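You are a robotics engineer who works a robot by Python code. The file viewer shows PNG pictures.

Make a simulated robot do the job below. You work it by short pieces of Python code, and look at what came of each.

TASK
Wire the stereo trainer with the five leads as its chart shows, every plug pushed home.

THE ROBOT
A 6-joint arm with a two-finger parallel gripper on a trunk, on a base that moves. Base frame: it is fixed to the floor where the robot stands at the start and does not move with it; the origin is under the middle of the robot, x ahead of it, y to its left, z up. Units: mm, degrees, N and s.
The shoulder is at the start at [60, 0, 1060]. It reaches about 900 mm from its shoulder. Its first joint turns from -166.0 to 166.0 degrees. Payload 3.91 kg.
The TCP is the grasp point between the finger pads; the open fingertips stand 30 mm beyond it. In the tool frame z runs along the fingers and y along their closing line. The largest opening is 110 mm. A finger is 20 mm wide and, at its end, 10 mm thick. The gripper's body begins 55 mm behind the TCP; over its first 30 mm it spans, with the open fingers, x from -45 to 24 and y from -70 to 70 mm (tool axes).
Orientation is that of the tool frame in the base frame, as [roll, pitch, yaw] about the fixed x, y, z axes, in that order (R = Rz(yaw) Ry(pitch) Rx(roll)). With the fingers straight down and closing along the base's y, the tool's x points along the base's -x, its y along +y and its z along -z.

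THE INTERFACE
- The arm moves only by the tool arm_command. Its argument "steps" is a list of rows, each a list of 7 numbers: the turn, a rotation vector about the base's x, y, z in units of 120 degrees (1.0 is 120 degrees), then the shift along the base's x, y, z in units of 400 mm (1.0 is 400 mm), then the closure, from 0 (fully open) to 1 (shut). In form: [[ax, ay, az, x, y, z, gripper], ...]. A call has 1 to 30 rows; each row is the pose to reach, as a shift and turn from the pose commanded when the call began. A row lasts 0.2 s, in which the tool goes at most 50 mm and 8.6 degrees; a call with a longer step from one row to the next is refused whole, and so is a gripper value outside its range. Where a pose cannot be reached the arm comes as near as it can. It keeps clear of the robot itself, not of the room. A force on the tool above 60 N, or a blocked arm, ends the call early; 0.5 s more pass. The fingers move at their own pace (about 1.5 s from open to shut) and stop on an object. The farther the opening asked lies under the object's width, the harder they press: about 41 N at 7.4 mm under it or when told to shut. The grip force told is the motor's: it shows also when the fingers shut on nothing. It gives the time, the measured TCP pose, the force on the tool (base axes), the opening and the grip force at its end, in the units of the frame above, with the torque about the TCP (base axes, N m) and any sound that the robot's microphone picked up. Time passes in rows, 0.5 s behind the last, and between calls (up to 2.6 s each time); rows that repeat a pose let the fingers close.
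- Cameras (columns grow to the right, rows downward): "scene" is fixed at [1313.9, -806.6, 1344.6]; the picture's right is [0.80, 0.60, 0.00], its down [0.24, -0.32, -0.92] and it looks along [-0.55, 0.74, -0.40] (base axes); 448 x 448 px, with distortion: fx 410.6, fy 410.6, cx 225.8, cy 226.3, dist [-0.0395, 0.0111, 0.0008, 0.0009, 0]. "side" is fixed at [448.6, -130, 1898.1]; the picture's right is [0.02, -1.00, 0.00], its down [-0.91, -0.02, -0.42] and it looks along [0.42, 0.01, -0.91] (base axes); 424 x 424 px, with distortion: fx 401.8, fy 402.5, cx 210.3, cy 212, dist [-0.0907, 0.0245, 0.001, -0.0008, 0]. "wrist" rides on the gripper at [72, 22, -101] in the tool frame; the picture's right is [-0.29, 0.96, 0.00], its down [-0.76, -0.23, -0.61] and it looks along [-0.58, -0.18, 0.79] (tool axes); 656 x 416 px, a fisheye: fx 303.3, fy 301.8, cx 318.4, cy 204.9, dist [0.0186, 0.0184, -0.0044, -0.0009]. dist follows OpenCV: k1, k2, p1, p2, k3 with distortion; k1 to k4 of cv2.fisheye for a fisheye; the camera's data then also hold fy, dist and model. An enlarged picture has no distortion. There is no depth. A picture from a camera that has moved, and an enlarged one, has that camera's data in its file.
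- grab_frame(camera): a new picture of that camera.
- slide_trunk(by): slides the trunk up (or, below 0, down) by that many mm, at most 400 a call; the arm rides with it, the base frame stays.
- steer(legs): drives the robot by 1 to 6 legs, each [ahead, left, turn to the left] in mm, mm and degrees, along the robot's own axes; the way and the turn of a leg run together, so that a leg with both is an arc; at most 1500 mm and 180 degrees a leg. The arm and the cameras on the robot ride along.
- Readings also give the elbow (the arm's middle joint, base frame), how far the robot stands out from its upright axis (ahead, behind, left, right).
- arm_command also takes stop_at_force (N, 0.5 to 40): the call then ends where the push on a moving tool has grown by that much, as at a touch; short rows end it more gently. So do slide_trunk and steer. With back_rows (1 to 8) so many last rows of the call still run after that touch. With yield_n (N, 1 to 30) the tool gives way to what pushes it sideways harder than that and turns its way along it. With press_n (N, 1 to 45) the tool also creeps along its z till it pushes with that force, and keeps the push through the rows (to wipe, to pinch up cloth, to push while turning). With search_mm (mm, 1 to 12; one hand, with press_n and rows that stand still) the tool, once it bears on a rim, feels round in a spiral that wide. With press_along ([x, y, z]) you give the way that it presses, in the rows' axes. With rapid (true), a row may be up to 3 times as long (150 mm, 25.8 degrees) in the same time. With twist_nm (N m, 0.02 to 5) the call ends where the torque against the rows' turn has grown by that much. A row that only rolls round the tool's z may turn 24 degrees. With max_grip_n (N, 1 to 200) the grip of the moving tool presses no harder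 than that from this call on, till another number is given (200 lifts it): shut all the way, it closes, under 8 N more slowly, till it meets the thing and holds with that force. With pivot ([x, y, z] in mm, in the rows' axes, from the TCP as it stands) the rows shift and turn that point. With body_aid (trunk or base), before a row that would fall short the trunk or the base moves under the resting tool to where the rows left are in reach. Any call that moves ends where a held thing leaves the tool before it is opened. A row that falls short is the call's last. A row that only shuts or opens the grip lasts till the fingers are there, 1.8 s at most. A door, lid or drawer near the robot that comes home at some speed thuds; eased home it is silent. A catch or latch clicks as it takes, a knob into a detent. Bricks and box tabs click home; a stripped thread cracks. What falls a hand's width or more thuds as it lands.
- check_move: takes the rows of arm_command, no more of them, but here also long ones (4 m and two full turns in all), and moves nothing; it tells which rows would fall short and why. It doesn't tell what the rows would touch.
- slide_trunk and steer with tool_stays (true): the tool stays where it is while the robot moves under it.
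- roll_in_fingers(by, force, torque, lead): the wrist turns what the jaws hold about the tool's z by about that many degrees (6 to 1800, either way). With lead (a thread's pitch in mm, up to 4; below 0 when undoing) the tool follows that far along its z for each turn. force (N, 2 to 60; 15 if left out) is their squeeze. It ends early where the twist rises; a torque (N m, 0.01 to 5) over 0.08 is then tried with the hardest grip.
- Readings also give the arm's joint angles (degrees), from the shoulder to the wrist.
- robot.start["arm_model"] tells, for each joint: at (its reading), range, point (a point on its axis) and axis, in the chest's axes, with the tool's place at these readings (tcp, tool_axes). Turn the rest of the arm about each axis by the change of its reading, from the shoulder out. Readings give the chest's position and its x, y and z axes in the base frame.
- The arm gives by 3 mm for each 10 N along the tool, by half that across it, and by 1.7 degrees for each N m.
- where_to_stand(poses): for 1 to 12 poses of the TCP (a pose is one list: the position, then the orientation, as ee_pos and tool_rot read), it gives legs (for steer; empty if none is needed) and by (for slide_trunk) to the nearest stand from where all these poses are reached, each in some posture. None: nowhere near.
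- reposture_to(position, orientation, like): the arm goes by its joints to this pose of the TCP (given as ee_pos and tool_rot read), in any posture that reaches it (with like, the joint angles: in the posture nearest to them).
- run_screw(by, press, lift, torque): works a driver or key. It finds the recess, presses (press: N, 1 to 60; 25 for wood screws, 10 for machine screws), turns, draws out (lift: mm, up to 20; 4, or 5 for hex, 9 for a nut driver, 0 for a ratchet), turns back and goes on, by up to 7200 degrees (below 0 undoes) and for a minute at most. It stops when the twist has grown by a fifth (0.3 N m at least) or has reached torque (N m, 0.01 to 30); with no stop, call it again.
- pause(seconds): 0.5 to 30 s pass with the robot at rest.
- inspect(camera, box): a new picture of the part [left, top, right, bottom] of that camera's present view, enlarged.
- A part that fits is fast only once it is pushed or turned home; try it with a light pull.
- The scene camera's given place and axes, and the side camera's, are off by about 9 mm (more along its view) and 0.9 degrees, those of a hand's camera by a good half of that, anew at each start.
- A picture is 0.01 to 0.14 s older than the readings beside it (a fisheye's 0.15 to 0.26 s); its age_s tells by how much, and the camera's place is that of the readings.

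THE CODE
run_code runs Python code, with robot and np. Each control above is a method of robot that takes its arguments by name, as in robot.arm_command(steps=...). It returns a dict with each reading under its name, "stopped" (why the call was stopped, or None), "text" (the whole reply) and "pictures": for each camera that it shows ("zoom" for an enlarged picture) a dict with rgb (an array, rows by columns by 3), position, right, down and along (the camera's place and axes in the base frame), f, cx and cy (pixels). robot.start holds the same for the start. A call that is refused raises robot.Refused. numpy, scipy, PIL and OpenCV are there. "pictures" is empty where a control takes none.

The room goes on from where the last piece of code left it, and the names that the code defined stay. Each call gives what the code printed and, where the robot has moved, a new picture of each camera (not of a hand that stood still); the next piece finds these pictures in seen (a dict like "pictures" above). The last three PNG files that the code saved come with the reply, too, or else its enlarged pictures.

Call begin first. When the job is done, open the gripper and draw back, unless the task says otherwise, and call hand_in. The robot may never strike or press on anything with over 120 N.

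Request:
begin()

```text
The code runs in /workdir/runs/start0.
time_s: 0.0
ee_pos: [332.3, -218.9, 1161.1]
tool_rot: [-179.9, -0.1, -180.0]
force: [0.4, -0.4, -0.2]
torque: [-0.01, 0.0, 0.0]
finger_gap: 110.1
finger_force: 0.0
joint angles: [38.8, 7.3, 0.0, 87.6, 0.0, 85.1, -38.8]
elbow: [74.3, -10.7, 1423.6]
trunk travel left (down, up): [-500.0, 90.0]
robot x, y, heading: [4.6, 1.7, 0.0]
stands out: [387.0, 296.0, 296.0, 296.0]
chest position: [-0.6, -0.4, 1059.4]
chest axes: [[1.0, 0.0, -0.0002], [0.0, 1.0, -0.0001], [0.0002, 0.0001, 1.0]]
at 0 s; pictures: scene, wrist, side
```

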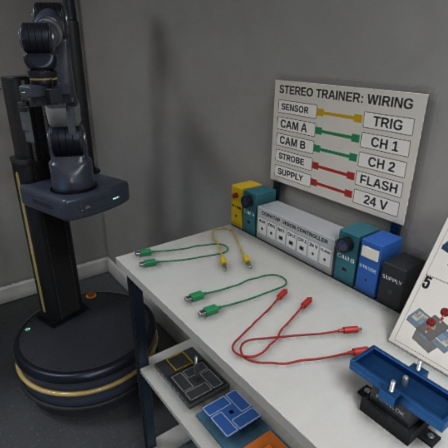

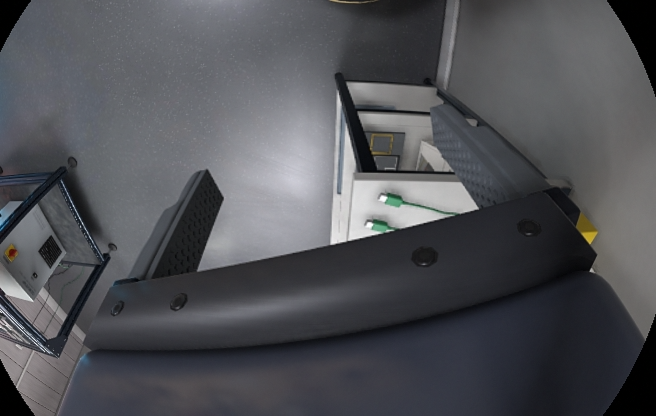

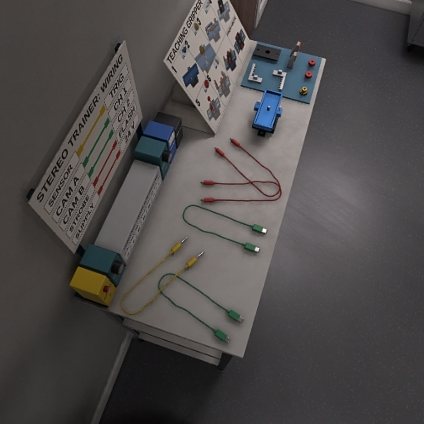

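```python
import json
print(robot.start.keys())
print(robot.start['arm_model'])
for k,v in robot.start['pictures'].items():
    print(k,{a:(b if a!='rgb' else b.shape) for a,b in v.items()})
r=robot.inspect(camera='scene',box=[270,70,440,240])
r=robot.inspect(camera='scene',box=[220,165,340,285])
r=robot.inspect(camera='scene',box=[310,205,430,325])
print(r['text'])
print({a:(b if a!='rgb' else b.shape) for a,b in r['pictures']['zoom'].items()})
```

```text
dict_keys(['stopped', 'text', 'time_s', 'ee_pos', 'tool_rot', 'force', 'torque', 'finger_gap', 'finger_force', 'joint angles', 'elbow', 'trunk travel left (down, up)', 'robot x, y, heading', 'stands out', 'chest position', 'chest axes', 'pictures', 'arm_model'])
{'at': [38.76, 7.33, 0.0, 87.57, 0.0, 85.11, -38.76], 'range': [[-164.0, 164.0], [-84.0, 118.0], [0.0, 0.0], [2.0, 152.0], [-164.0, 164.0], [-115.0, 115.0], [-172.0, 172.0]], 'point': [[59.8, -0.1, -165.5], [59.8, -0.1, 0.2], [70.7, -8.8, 108.5], [72.8, -10.6, 365.0], [154.3, -76.0, 326.0], [331.8, -218.6, 306.5], [331.8, -218.6, 236.5]], 'axis': [[0.0002, 0.0001, -1.0], [0.6261, 0.7797, 0.0002], [0.0, 0.0, 0.0], [0.6261, 0.7797, 0.0002], [0.7769, -0.6238, -0.0853], [0.6261, 0.7797, 0.0001], [0.0, 0.0001, -1.0]], 'slides': [False, False, False, False, False, False, False], 'tcp': [331.8, -218.6, 101.5], 'tool_axes': [[-1.0, 0.0, 0.0], [0.0, 1.0, 0.0001], [0.0, 0.0001, -1.0]]}
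scene {'position': array([1313.9, -806.6, 1344.6]), 'right': array([0.8026, 0.5966, 0.    ]), 'down': array([ 0.2361, -0.3177, -0.9183]), 'along': array([-0.5479,  0.737 , -0.3958]), 'f': 410.6, 'cx': 225.8, 'cy': 226.3, 'fy': 410.6, 'dist': array([-0.0395,  0.0111,  0.0008,  0.0009,  0.    ]), 'model': 'radial', 'age_s': 0.046, 'rgb': (448, 448, 3)}
wrist {'position': array([ 259.6, -195.7, 1262.9]), 'right': array([2.909e-01, 9.568e-01, 2.000e-04]), 'down': array([ 0.7601, -0.2312,  0.6072]), 'along': array([ 0.581 , -0.1765, -0.7945]), 'f': 303.3, 'cx': 318.4, 'cy': 204.9, 'fy': 301.8, 'dist': array([ 0.0186,  0.0184, -0.0044, -0.0009]), 'model': 'fisheye', 'age_s': 0.2, 'rgb': (416, 656, 3)}
side {'position': array([ 448.6, -130. , 1898.1]), 'right': array([ 0.0228, -0.9997,  0.    ]), 'down': array([-0.9059, -0.0207, -0.423 ]), 'along': array([ 0.4229,  0.0096, -0.9061]), 'f': 401.8, 'cx': 210.3, 'cy': 212.0, 'fy': 402.5, 'dist': array([-0.0907,  0.0245,  0.001 , -0.0008,  0.    ]), 'model': 'radial', 'age_s': 0.022, 'rgb': (424, 424, 3)}
3.68 times; it has an f, cx and cy of its own
{'position': array([1313.9, -806.6, 1344.6]), 'right': array([0.8026, 0.5966, 0.    ]), 'down': array([ 0.2361, -0.3177, -0.9183]), 'along': array([-0.5479,  0.737 , -0.3958]), 'f': 1510.3, 'cx': -310.1, 'cy': 80.5, 'age_s': 0.046, 'rgb': (448, 448, 3)}
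at 0 s; pictures: 002_zoom.png, 003_zoom.png, 004_zoom.png
```

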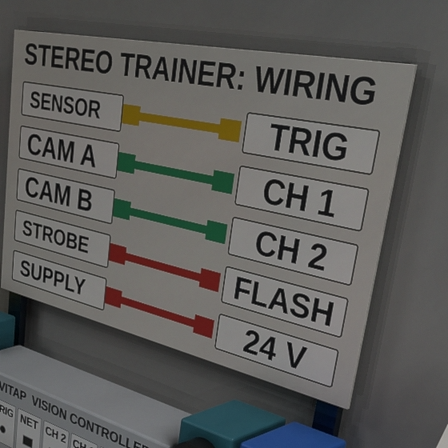

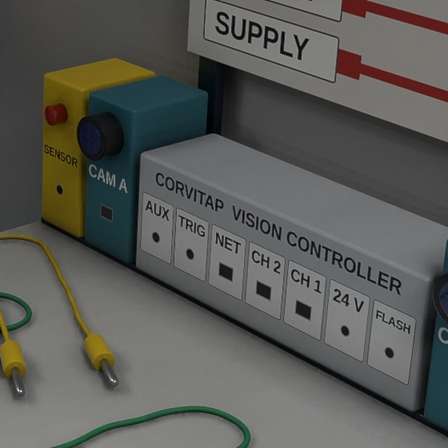

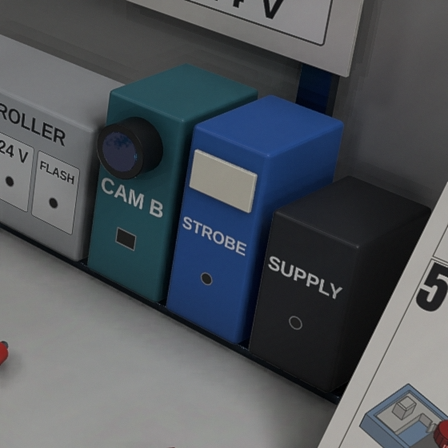

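```python
r=robot.inspect(camera='side',box=[110,220,260,370])
r=robot.inspect(camera='side',box=[170,125,300,255])
r=robot.inspect(camera='scene',box=[120,205,260,345])
```

```text
at 0 s; pictures: 005_zoom.png, 006_zoom.png, 007_zoom.png
```

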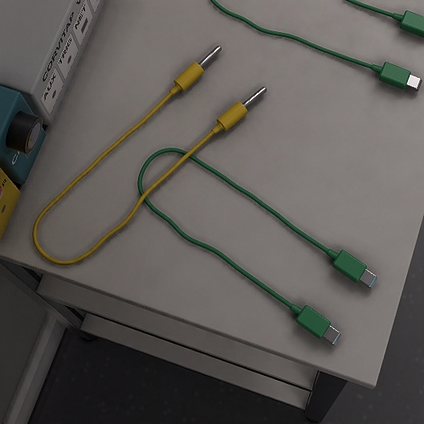

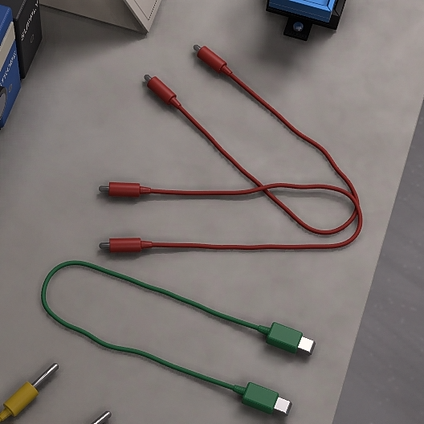

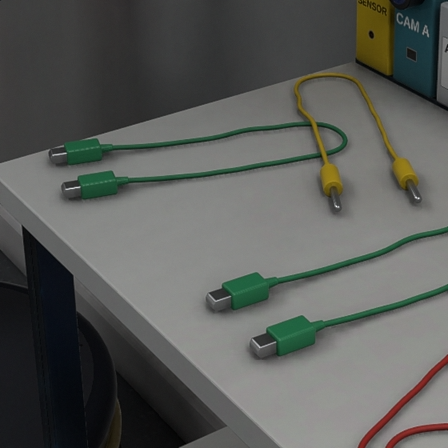

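```python
r=robot.inspect(camera='scene',box=[225,250,385,410])
r=robot.inspect(camera='scene',box=[170,270,245,345])
r=robot.inspect(camera='side',box=[205,200,280,275])
```

```text
at 0 s; pictures: 008_zoom.png, 009_zoom.png, 010_zoom.png
```

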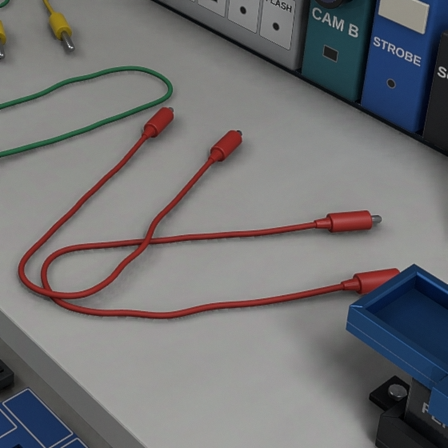

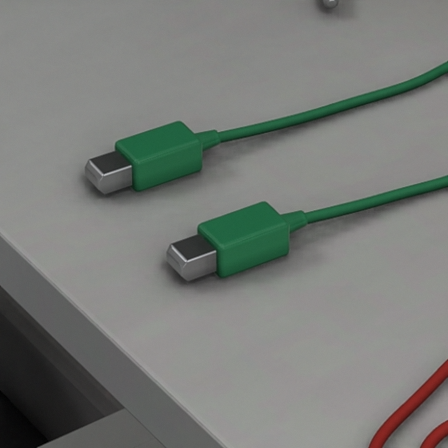

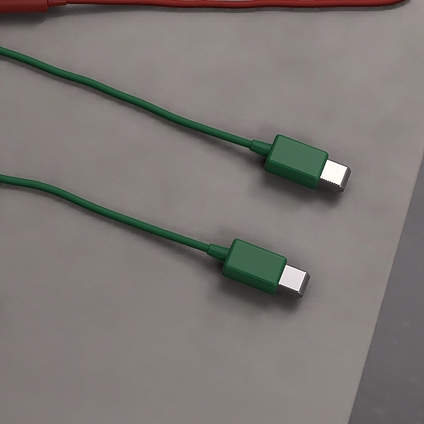

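```python
import cv2
from PIL import Image, ImageDraw
from scipy.spatial.transform import Rotation as Rot
np.set_printoptions(precision=2,suppress=True,linewidth=150)
def camR(c): return np.array([c['right'],c['down'],c['along']],float).T
def ray(c,u,v):
    fy=c.get('fy',c['f']); K=np.array([[c['f'],0,c['cx']],[0,fy,c['cy']],[0,0,1.]])
    p=np.array([[[u,v]]],float)
    m=c.get('model')
    if m=='fisheye': q=cv2.fisheye.undistortPoints(p,K,np.array(c['dist'],float))[0,0]
    elif m=='radial': q=cv2.undistortPoints(p,K,np.array(c['dist'],float))[0,0]
    else: q=np.array([(u-c['cx'])/c['f'],(v-c['cy'])/fy])
    d=camR(c)@np.array([q[0],q[1],1.]); return np.array(c['position'],float),d/np.linalg.norm(d)
def proj(c,P):
    P=np.atleast_2d(np.array(P,float)); X=(P-np.array(c['position']))@camR(c)
    fy=c.get('fy',c['f']); K=np.array([[c['f'],0,c['cx']],[0,fy,c['cy']],[0,0,1.]])
    m=c.get('model')
    if m=='fisheye': q=cv2.fisheye.projectPoints(X.reshape(-1,1,3),np.zeros(3),np.zeros(3),K,np.array(c['dist'],float))[0][:,0]
    elif m=='radial': q=cv2.projectPoints(X.reshape(-1,1,3),np.zeros(3),np.zeros(3),K,np.array(c['dist'],float))[0][:,0]
    else: q=np.stack([c['f']*X[:,0]/X[:,2]+c['cx'],fy*X[:,1]/X[:,2]+c['cy']],1)
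    return q
def tri(*rays):
    A=np.zeros((3,3));b=np.zeros(3)
    for o,d in rays:
        M=np.eye(3)-np.outer(d,d);A+=M;b+=M@o
    P=np.linalg.solve(A,b)
    return P,[round(float(np.linalg.norm(np.cross(P-o,d))),2) for o,d in rays]
def onz(r,z):
    o,d=r; return o+d*(z-o[2])/d[2]
def onplane(r,p,n):
    o,d=r; return o+d*((np.array(p)-o)@n)/(d@n)
S0=robot.start['pictures']['scene'];D0=robot.start['pictures']['side']
def Z(cam,box): return robot.inspect(camera=cam,box=box)['pictures']['zoom']
z5=Z('side',[110,220,260,370]);z6=Z('side',[170,125,300,255]);z7=Z('scene',[120,205,260,345]);z8=Z('scene',[225,250,385,410])
pairs={'g1a':((z5,315,322),(z7,83,150)),'g1b':((z5,349,265),(z7,98,184)),'g2a':((z6,260,397),(z7,246,290)),'g2b':((z6,285,336),(z7,292,334)),
'y1':((z5,189,76),(z7,404,172)),'y2':((z5,232,117),(z7,331,179)),'r1':((z6,124,245),(z8,160,121)),'r2':((z6,124,190),(z8,227,144)),'r3':((z6,161,90),(z8,350,221)),
'corner':((z5,376,387),(z7,-12,172))}
for k,(a,b) in pairs.items(): print(k,*tri(ray(*a),ray(*b)))
zs=Z('scene',[220,165,340,285]); zs2=Z('scene',[310,205,430,325]); zd=Z('side',[60,110,200,310])
```

```text
g1a [ 586.74 -161.93  863.8 ] [9.19, 9.19]
g1b [ 637.33 -192.94  862.5 ] [9.89, 9.89]
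g2a [ 823.22 -236.97  861.16] [8.78, 8.78]
g2b [ 879.65 -259.07  861.55] [8.27, 8.27]
y1 [815.33 -34.99 863.51] [9.28, 9.28]
y2 [775.44 -78.64 862.72] [8.67, 8.67]
r1 [ 964.49 -117.05  859.82] [8.0, 8.0]
r2 [1020.74 -115.11  859.81] [7.5, 7.5]
r3 [1129.79 -147.21  858.33] [7.81, 7.81]
corner [ 534.58 -217.3   850.22] [9.54, 9.54]
at 0 s; pictures: 015_zoom.png, 016_zoom.png, 017_zoom.png
```

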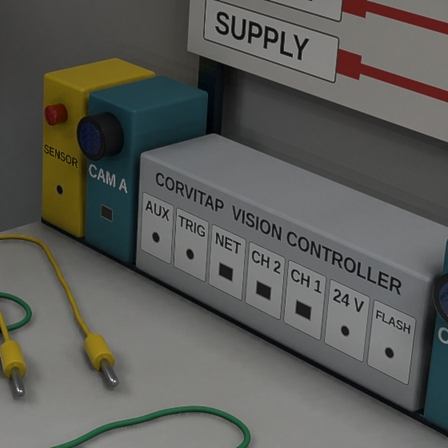

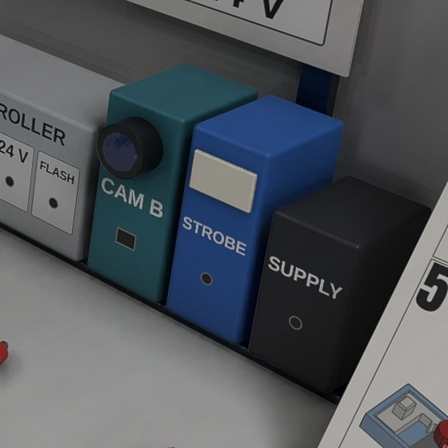

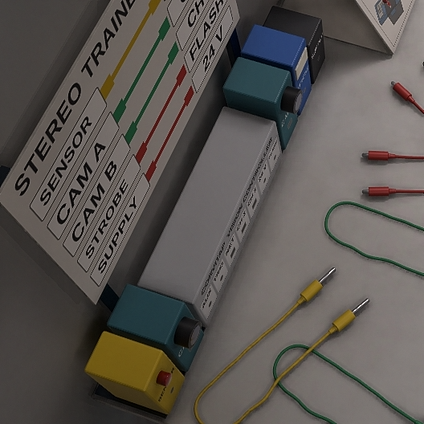

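```python
for n,(u,v) in {'front-left':(243,357),'front-mid':(283,207),'front-right':(325,58),'backleft':(108,309)}.items():
    print(n,onz(ray(D0,u,v),852))
for n,(u,v) in {'front-left':(116,258),'front-far':(305,447)}.items():
    print(n,onz(ray(S0,u,v),852))
pairs={'ctrl TL front':((zs,141,154),(zd,192,308)),'ctrl TR front':((zs2,85,135),(zd,276,123)),
'sensor TLfront':((zs,44,74),(zd,142,398)),'camB TRfront':((zs2,180,112),(zd,287,71)),'supply TR front':((zs2,355,246),(zd,321,18)),'sensor port':((zs,59,189),(zd,171,391))}
for k,(a,b) in pairs.items(): print(k,*tri(ray(*a),ray(*b)))
print(onz(ray(zs,42,222),852),onz(ray(zs2,335,400),852))
im=Image.fromarray(S0['rgb']).resize((1344,1344),Image.LANCZOS); im.save('s0.png')
im=Image.fromarray(D0['rgb']).resize((1272,1272),Image.LANCZOS); im.save('d0.png')
```

```text
front-left [ 542.07 -209.3   852.  ]
front-mid [ 957.66 -329.33  852.  ]
front-right [1555.98 -517.22  852.  ]
backleft [652.44 141.19 852.  ]
front-left [ 527.82 -223.89  852.  ]
front-far [1168.82 -431.78  852.  ]
ctrl TL front [759.45  97.72 952.28] [7.13, 7.13]
ctrl TR front [1014.1    17.61  950.51] [9.21, 9.21]
sensor TLfront [645.52 132.56 983.09] [6.72, 6.72]
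camB TRfront [1072.42    4.66  986.25] [7.88, 7.88]
supply TR front [1184.78  -31.19  952.39] [8.33, 8.33]
sensor port [671.7  122.22 896.3 ] [9.62, 9.62]
[636.92 132.18 852.  ] [1184.39  -34.7   852.  ]
at 0 s; pictures: s0.png, d0.png
```

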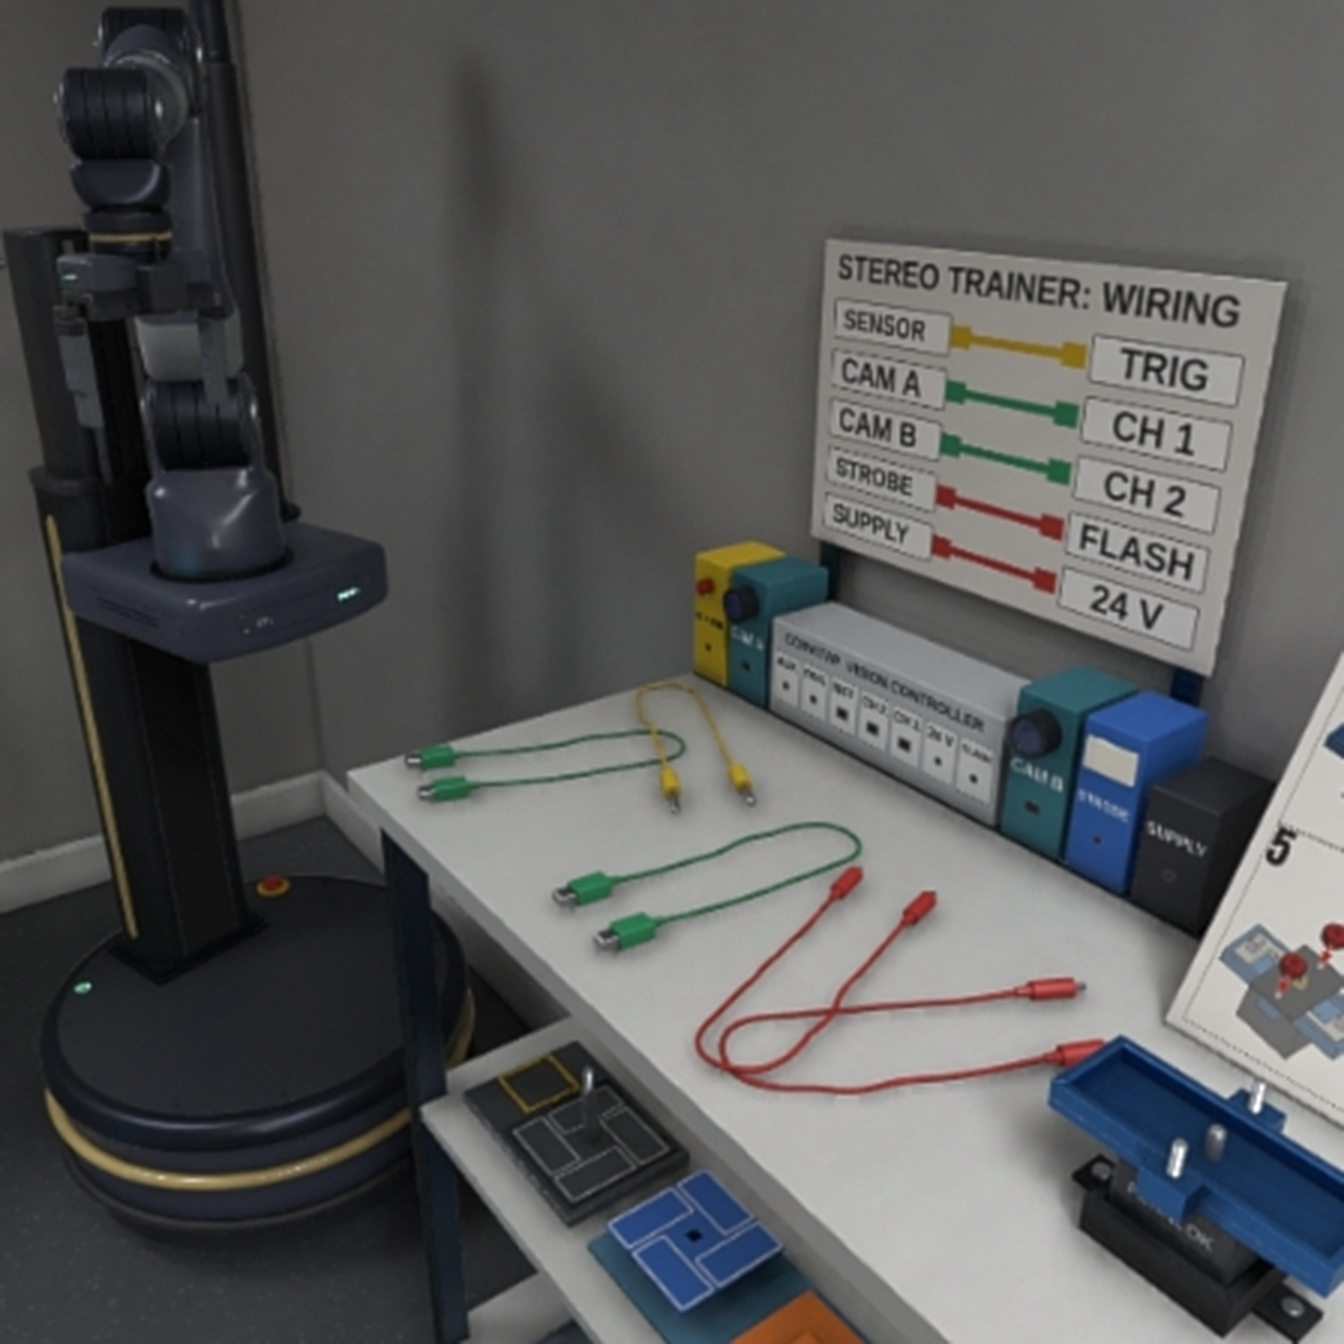

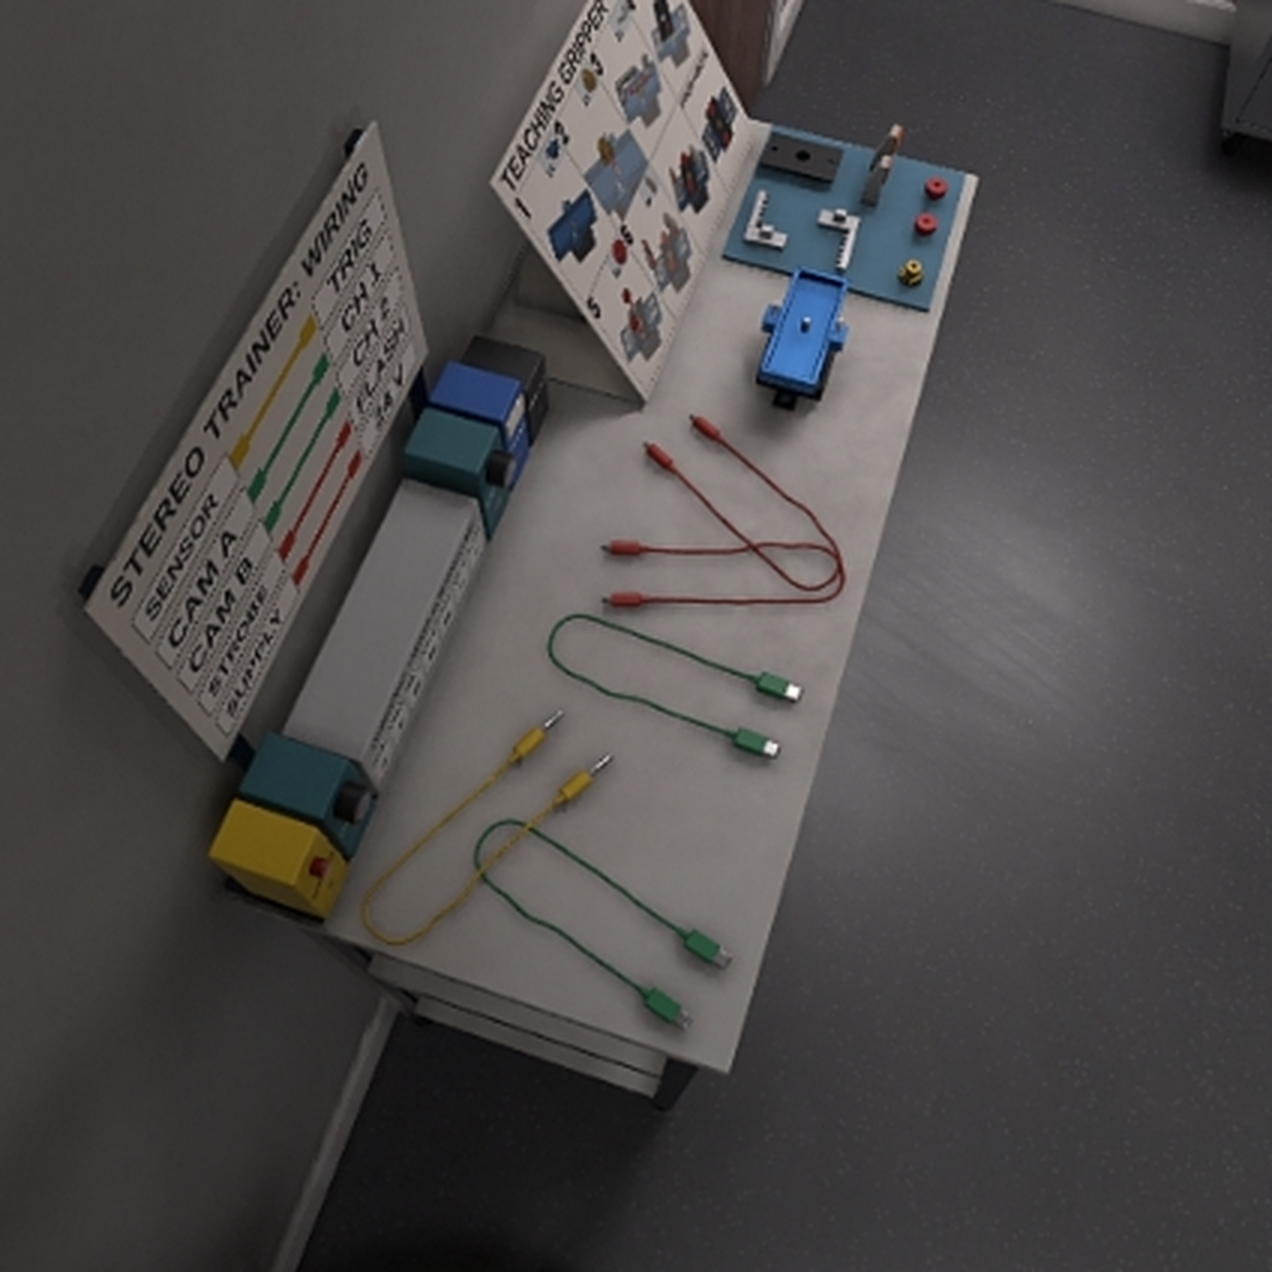

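```python
W0=robot.start['pictures']['wrist']
for p in [(72,162),(112,247),(365,2),(445,30),(415,30)]:
    print(p,onz(ray(W0,*p),0))
for p in [(63,170),(108,258),(58,355)]:
    print(p,onz(ray(W0,*p),100))
Image.fromarray(W0['rgb']).resize((1312,832),Image.LANCZOS).save('w0.png')
print(onz(ray(D0,410,50),0))
```

```text
(72, 162) [  458.87 -1764.88     0.  ]
(112, 247) [ 1118.65 -1980.9      0.  ]
(365, 2) [291.96 -18.19   0.  ]
(445, 30) [468.72 281.76   0.  ]
(415, 30) [446.23 153.18   0.  ]
(63, 170) [  456.59 -1751.8    100.  ]
(108, 258) [ 1130.69 -1966.6    100.  ]
(58, 355) [ 2765.84 -5215.26   100.  ]
[ 2566.85 -1426.51     0.  ]
at 0 s; pictures: w0.png
```

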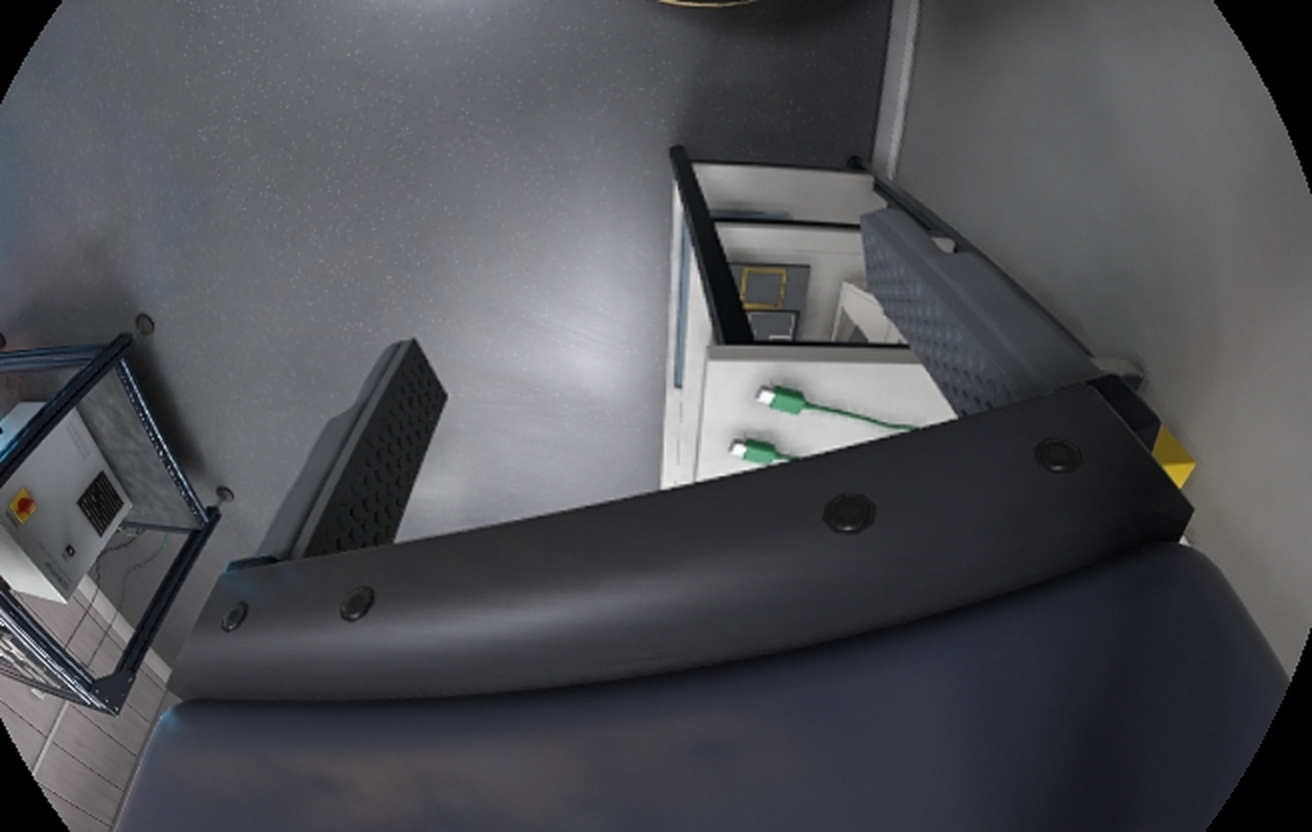

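```python
r=robot.steer(legs=[[140,-490,0],[555,-185,0],[0,0,73]])
print(r['text'])
```

```text
time_s: 9.0
ee_pos: [1012.5, -425.9, 1160.7]
tool_rot: [-180.0, 0.0, -107.4]
force: [0.2, -0.1, -0.4]
torque: [-0.02, 0.02, 0.02]
finger_gap: 110.1
finger_force: 0.1
joint angles: [38.7, 7.3, 0.0, 87.6, 0.0, 85.1, -38.7]
elbow: [738.7, -615.1, 1423.8]
trunk travel left (down, up): [-500.0, 90.0]
robot x, y, heading: [707.2, -681.5, 72.7]
stands out: [387.0, 296.0, 296.0, 296.0]
chest position: [705.3, -677.7, 1060.4]
chest axes: [[0.2998, 0.954, -0.0002], [-0.954, 0.2998, -0.0001], [-0.0001, 0.0002, 1.0]]
at 9 s; pictures: scene, wrist, side
```

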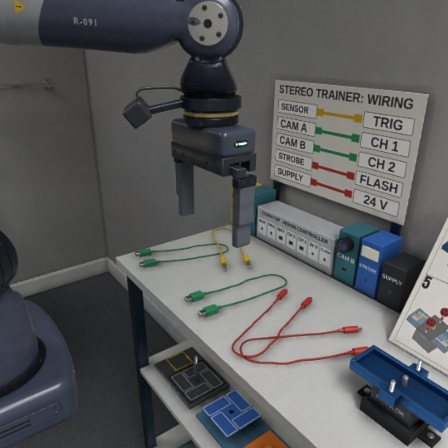

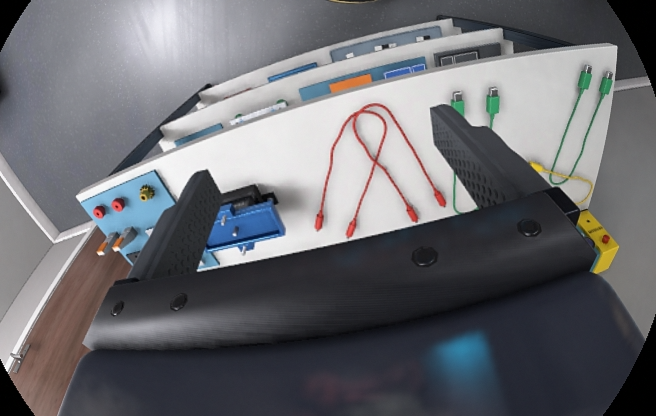

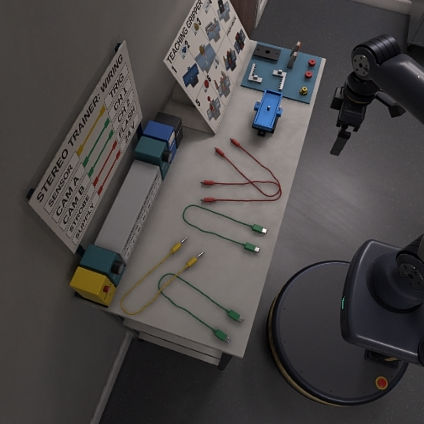

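```python
ST={'r':r,'g':0.0}
def upd(r): ST['r']=r; return r
def cur():
    r=ST['r']; return np.array(r['ee_pos'],float),Rot.from_euler('xyz',r['tool_rot'],degrees=True).as_matrix()
ANG=np.radians(-17.3); O=np.array([535.,-217.,0])
def setB(ang):
    global U,N,UP,RB,ANG
    ANG=ang
    U=np.array([np.cos(ang),np.sin(ang),0]);N=np.array([-np.sin(ang),np.cos(ang),0]);UP=np.array([0,0,1.]);RB=np.array([U,N,UP]).T
setB(ANG)
def B(u,n,z): return O+RB@np.array([u,n,z],float)
def toB(P): return (np.array(P)-O)@RB
def TR(yaw=0,tilt=0,roll=0):
    # yaw: heading of tool from +N (left positive); tilt: fingers lean toward the heading; camera behind
    h=Rot.from_euler('z',yaw,degrees=True).apply(N); a=np.radians(tilt)
    z=h*np.sin(a)-UP*np.cos(a); x=-h*np.cos(a)-UP*np.sin(a); y=np.cross(z,x)
    return Rot.from_rotvec(h*np.radians(roll)).as_matrix()@np.array([x,y,z]).T
def brief(r):
    p=np.array(r['ee_pos']);R=Rot.from_euler('xyz',r['tool_rot'],degrees=True).as_matrix()
    print('t',r['time_s'],'tcpB',toB(p),'rpy',r['tool_rot'],'F_B',np.array(r['force'])@RB,'T_B',np.array(r['torque'])@RB,'gap',r['finger_gap'],'gf',r['finger_force'],'J',r['joint angles'],'stopped:',r['stopped'])
    known=('time_s','ee_pos','tool_rot','force:','torque','finger_','joint','elbow','trunk travel','robot x','stands out','chest')
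    for l in r['text'].split('\n'):
        if l.strip() and not l.startswith(known): print('   >>',l)
def mkrows(p0,R0,wps,g,step=40,astep=7.5):
    rows=[];pa,Ra=p0,R0
    for p,R in wps:
        rv=Rot.from_matrix(R@Ra.T).as_rotvec()
        n=int(max(1,np.ceil(np.linalg.norm(p-pa)/step),np.ceil(np.degrees(np.linalg.norm(rv))/astep)))
        for i in range(1,n+1):
            rows.append((pa+(p-pa)*i/n,Rot.from_rotvec(rv*i/n).as_matrix()@Ra))
        pa,Ra=p,R
    return rows
def enc(rows,p0,R0,g):
    return [list(np.degrees(Rot.from_matrix(R@R0.T).as_rotvec())/120)+list((p-p0)/400)+[g] for p,R in rows]
def path(wps,g=None,step=40,astep=7.5,hold=0,quiet=False,**kw):
    if g is None: g=ST['g']
    ST['g']=g
    p0,R0=cur()
    wps=[(np.array(p,float),R0 if R is None else R) for p,R in wps]
    rows=mkrows(p0,R0,wps,g,step,astep); rows+= [rows[-1]]*hold
    while rows:
        # keep the turn of one call under 150 degrees
        k=0
        while k<min(30,len(rows)) and Rot.from_matrix(rows[k][1]@R0.T).magnitude()<np.radians(150): k+=1
        ch,rows=rows[:k],rows[k:]
        r=upd(robot.arm_command(steps=[[float(x) for x in q] for q in enc(ch,p0,R0,g)],**kw))
        if r['stopped']: break
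        p0,R0=ch[-1]
    if not quiet or r['stopped']: brief(r)
    return r
def go(p,R=None,**kw): return path([(p,R)],**kw)
def rel(du=0,dn=0,dz=0,**kw):
    p,R=cur(); return go(p+RB@np.array([du,dn,dz],float),R,**kw)
def chk(wps):
    p0,R0=cur(); rows=mkrows(p0,R0,[(np.array(p,float),R) for p,R in wps],0,step=150,astep=25)
    print(robot.check_move(steps=[[float(x) for x in q] for q in enc(rows,p0,R0,ST['g'])])['text'])
def grip(gap,n=1,**kw):
    g=float(np.clip(1-gap/110,0,1)); ST['g']=g
    r=upd(robot.arm_command(steps=[[0,0,0,0,0,0,g]]*n,**kw)); brief(r); return r
def G(cam='wrist'): return robot.grab_frame(camera=cam)['pictures'][cam]
def save(c,name,s=2,rot=False):
    im=Image.fromarray(c['rgb']); im=im.resize((int(im.width*s),int(im.height*s)),Image.LANCZOS)
    if rot: im=im.rotate(180)
    im.save(name)
brief(r)
zg=Z('scene',[110,60,300,250]); zg2=Z('side',[310,30,424,160])
print(toB([707.2,-681.5,0]))
chk([(B(290,100,1050),TR(0,40))])
```

```text
t 9.0 tcpB [ 518.02  -57.45 1160.7 ] rpy [-180.0, 0.0, -107.4] F_B [ 0.22 -0.04 -0.4 ] T_B [-0.03  0.01  0.02] gap 110.1 gf 0.1 J [38.7, 7.3, 0.0, 87.6, 0.0, 85.1, -38.7] stopped: None
[ 302.54 -392.28    0.  ]
every row is in reach
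at 9 s; pictures: scene, wrist, side, 020_zoom.png, 021_zoom.png
```

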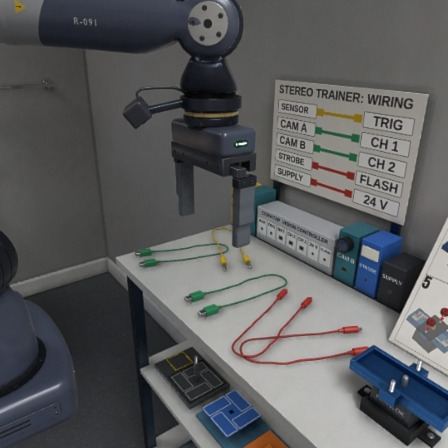

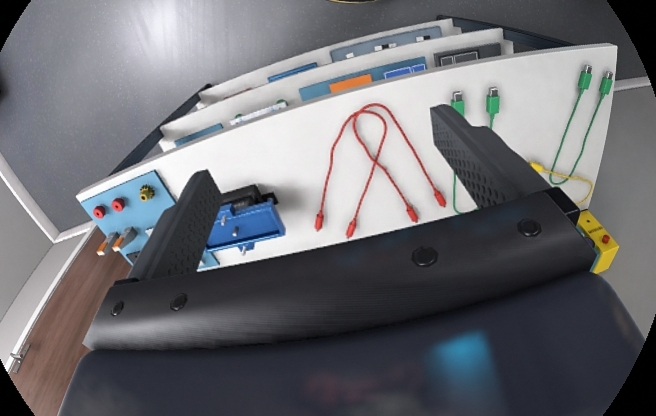

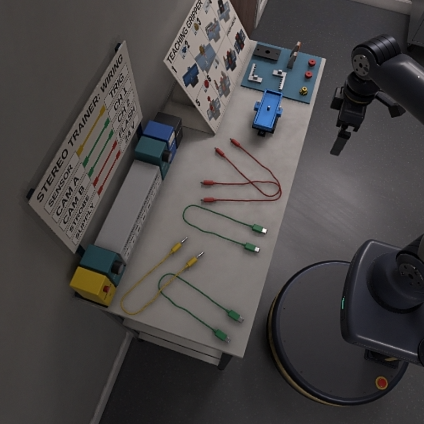

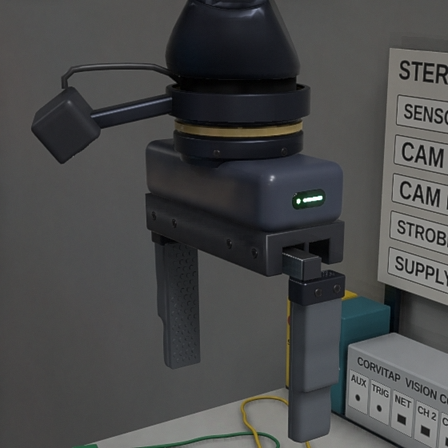

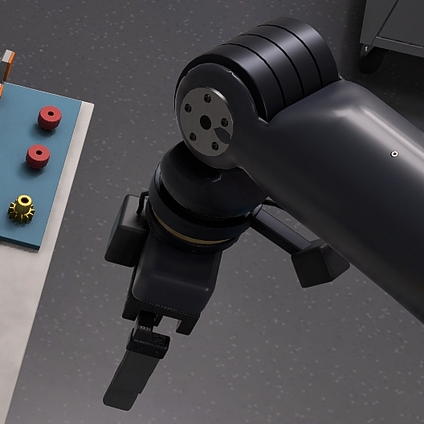

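```python
path([(B(330,100,1100),TR(0,20)),(B(280,200,980),TR(0,40))],hold=2)
w=G(); save(w,'w.png',2,True)
z=Z('wrist',[230,90,430,220])
```

```text
t 12.6 tcpB [280.2  197.98 980.1 ] rpy [180.0, 39.7, -107.5] F_B [-0.66  0.42 -0.3 ] T_B [0.01 0.03 0.01] gap 110.1 gf 0.2 J [-2.8, 31.9, 0.0, 100.1, -12.0, 8.6, 14.0] stopped: None
   >> mean force: [0.28, 0.28, -0.07]
at 13 s; pictures: scene, wrist, side, w.png
```

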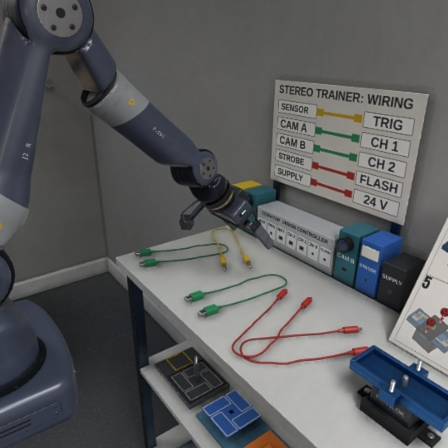

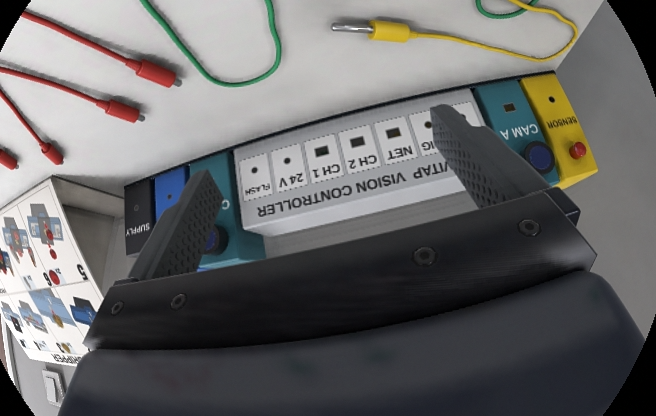

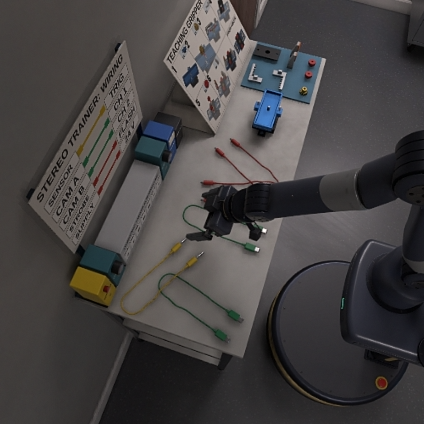

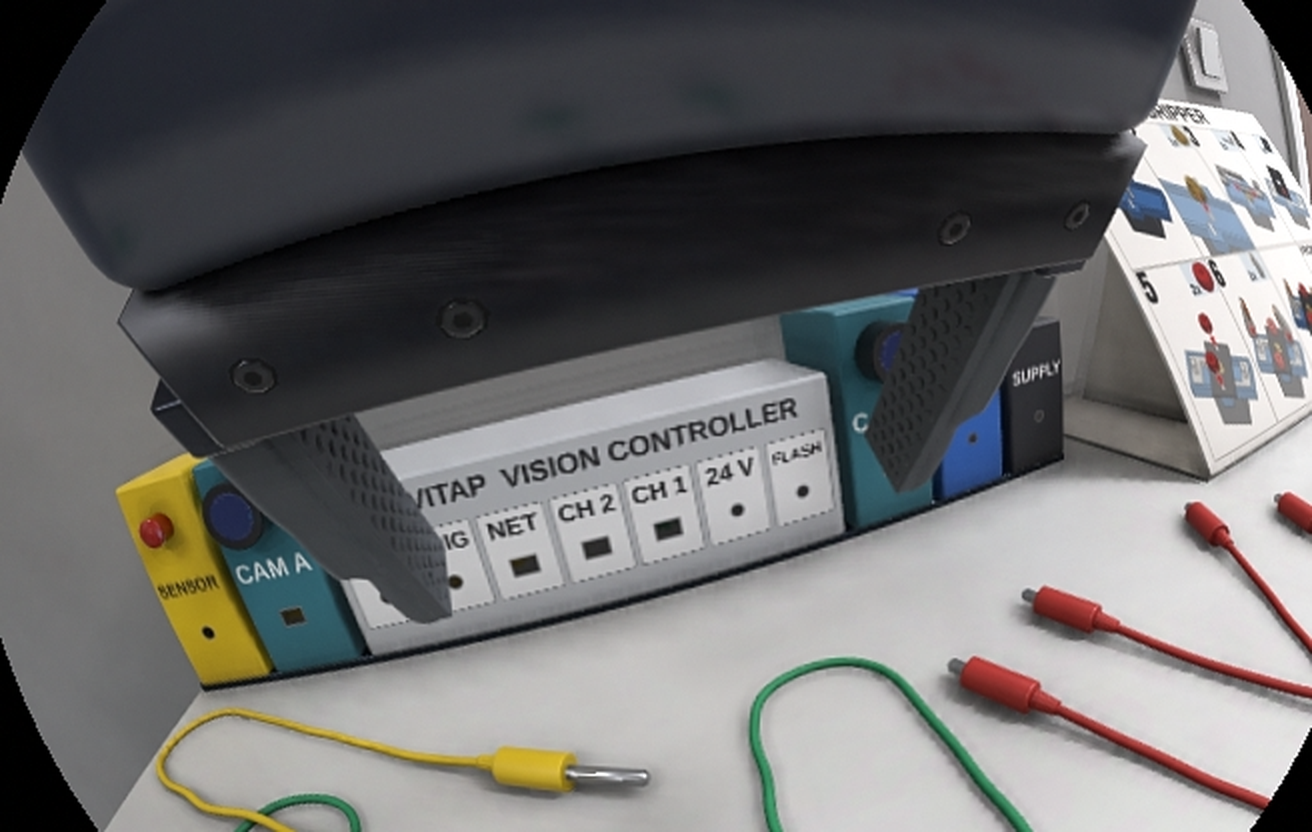

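```python
go(B(280,150,1060),TR(0,25))
r=upd(robot.slide_trunk(by=-220,tool_stays=True)); brief(r)
go(B(280,270,940),TR(0,40),hold=2)
w=G(); save(w,'w.png',2,True)
z=Z('wrist',[260,100,440,215]); save(z,'z.png',2,True)
print({a:(b if a!='rgb' else b.shape) for a,b in z.items()})
print({a:(b if a!='rgb' else b.shape) for a,b in w.items()})
```

```text
t 13.8 tcpB [ 282.16  151.67 1058.9 ] rpy [-179.8, 25.1, -107.1] F_B [-0.23 -0.6  -0.1 ] T_B [ 0.02  0.01 -0.02] gap 110.1 gf 0.1 J [-2.9, 20.6, 0.0, 93.8, -1.9, 40.3, 3.7] stopped: None
t 17.6 tcpB [ 280.07  153.01 1059.7 ] rpy [-179.8, 25.3, -107.1] F_B [-0.35 -0.21  0.5 ] T_B [0.02 0.05 0.02] gap 110.1 gf 0.0 J [-2.9, 14.1, 0.0, 63.4, -1.3, 77.2, 2.5] stopped: None
t 19.1 tcpB [282.36 270.4  939.3 ] rpy [179.4, 39.9, -107.4] F_B [ 0.54 -0.04  0.2 ] T_B [-0.03  0.01  0.03] gap 110.1 gf 0.1 J [-2.1, 27.3, 0.0, 71.6, -1.0, 41.2, 2.3] stopped: None
   >> mean force: [0.61, 0.48, -0.13]
{'position': array([ 827.8, -150.9,  971.6]), 'right': array([-0.85,  0.49,  0.19]), 'down': array([0.28, 0.12, 0.95]), 'along': array([ 0.45,  0.86, -0.24]), 'f': 1021.8, 'cx': 206.6, 'cy': 504.5, 'age_s': 0.189, 'rgb': (656, 656, 3)}
{'position': array([ 827.8, -150.9,  971.6]), 'right': array([-0.85,  0.49,  0.19]), 'down': array([0.28, 0.12, 0.95]), 'along': array([ 0.45,  0.86, -0.24]), 'f': 303.3, 'cx': 318.4, 'cy': 204.9, 'fy': 301.8, 'dist': array([ 0.02,  0.02, -0.  , -0.  ]), 'model': 'fisheye', 'age_s': 0.189, 'rgb': (416, 656, 3)}
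at 19 s; pictures: scene, wrist, side, w.png, z.png
```

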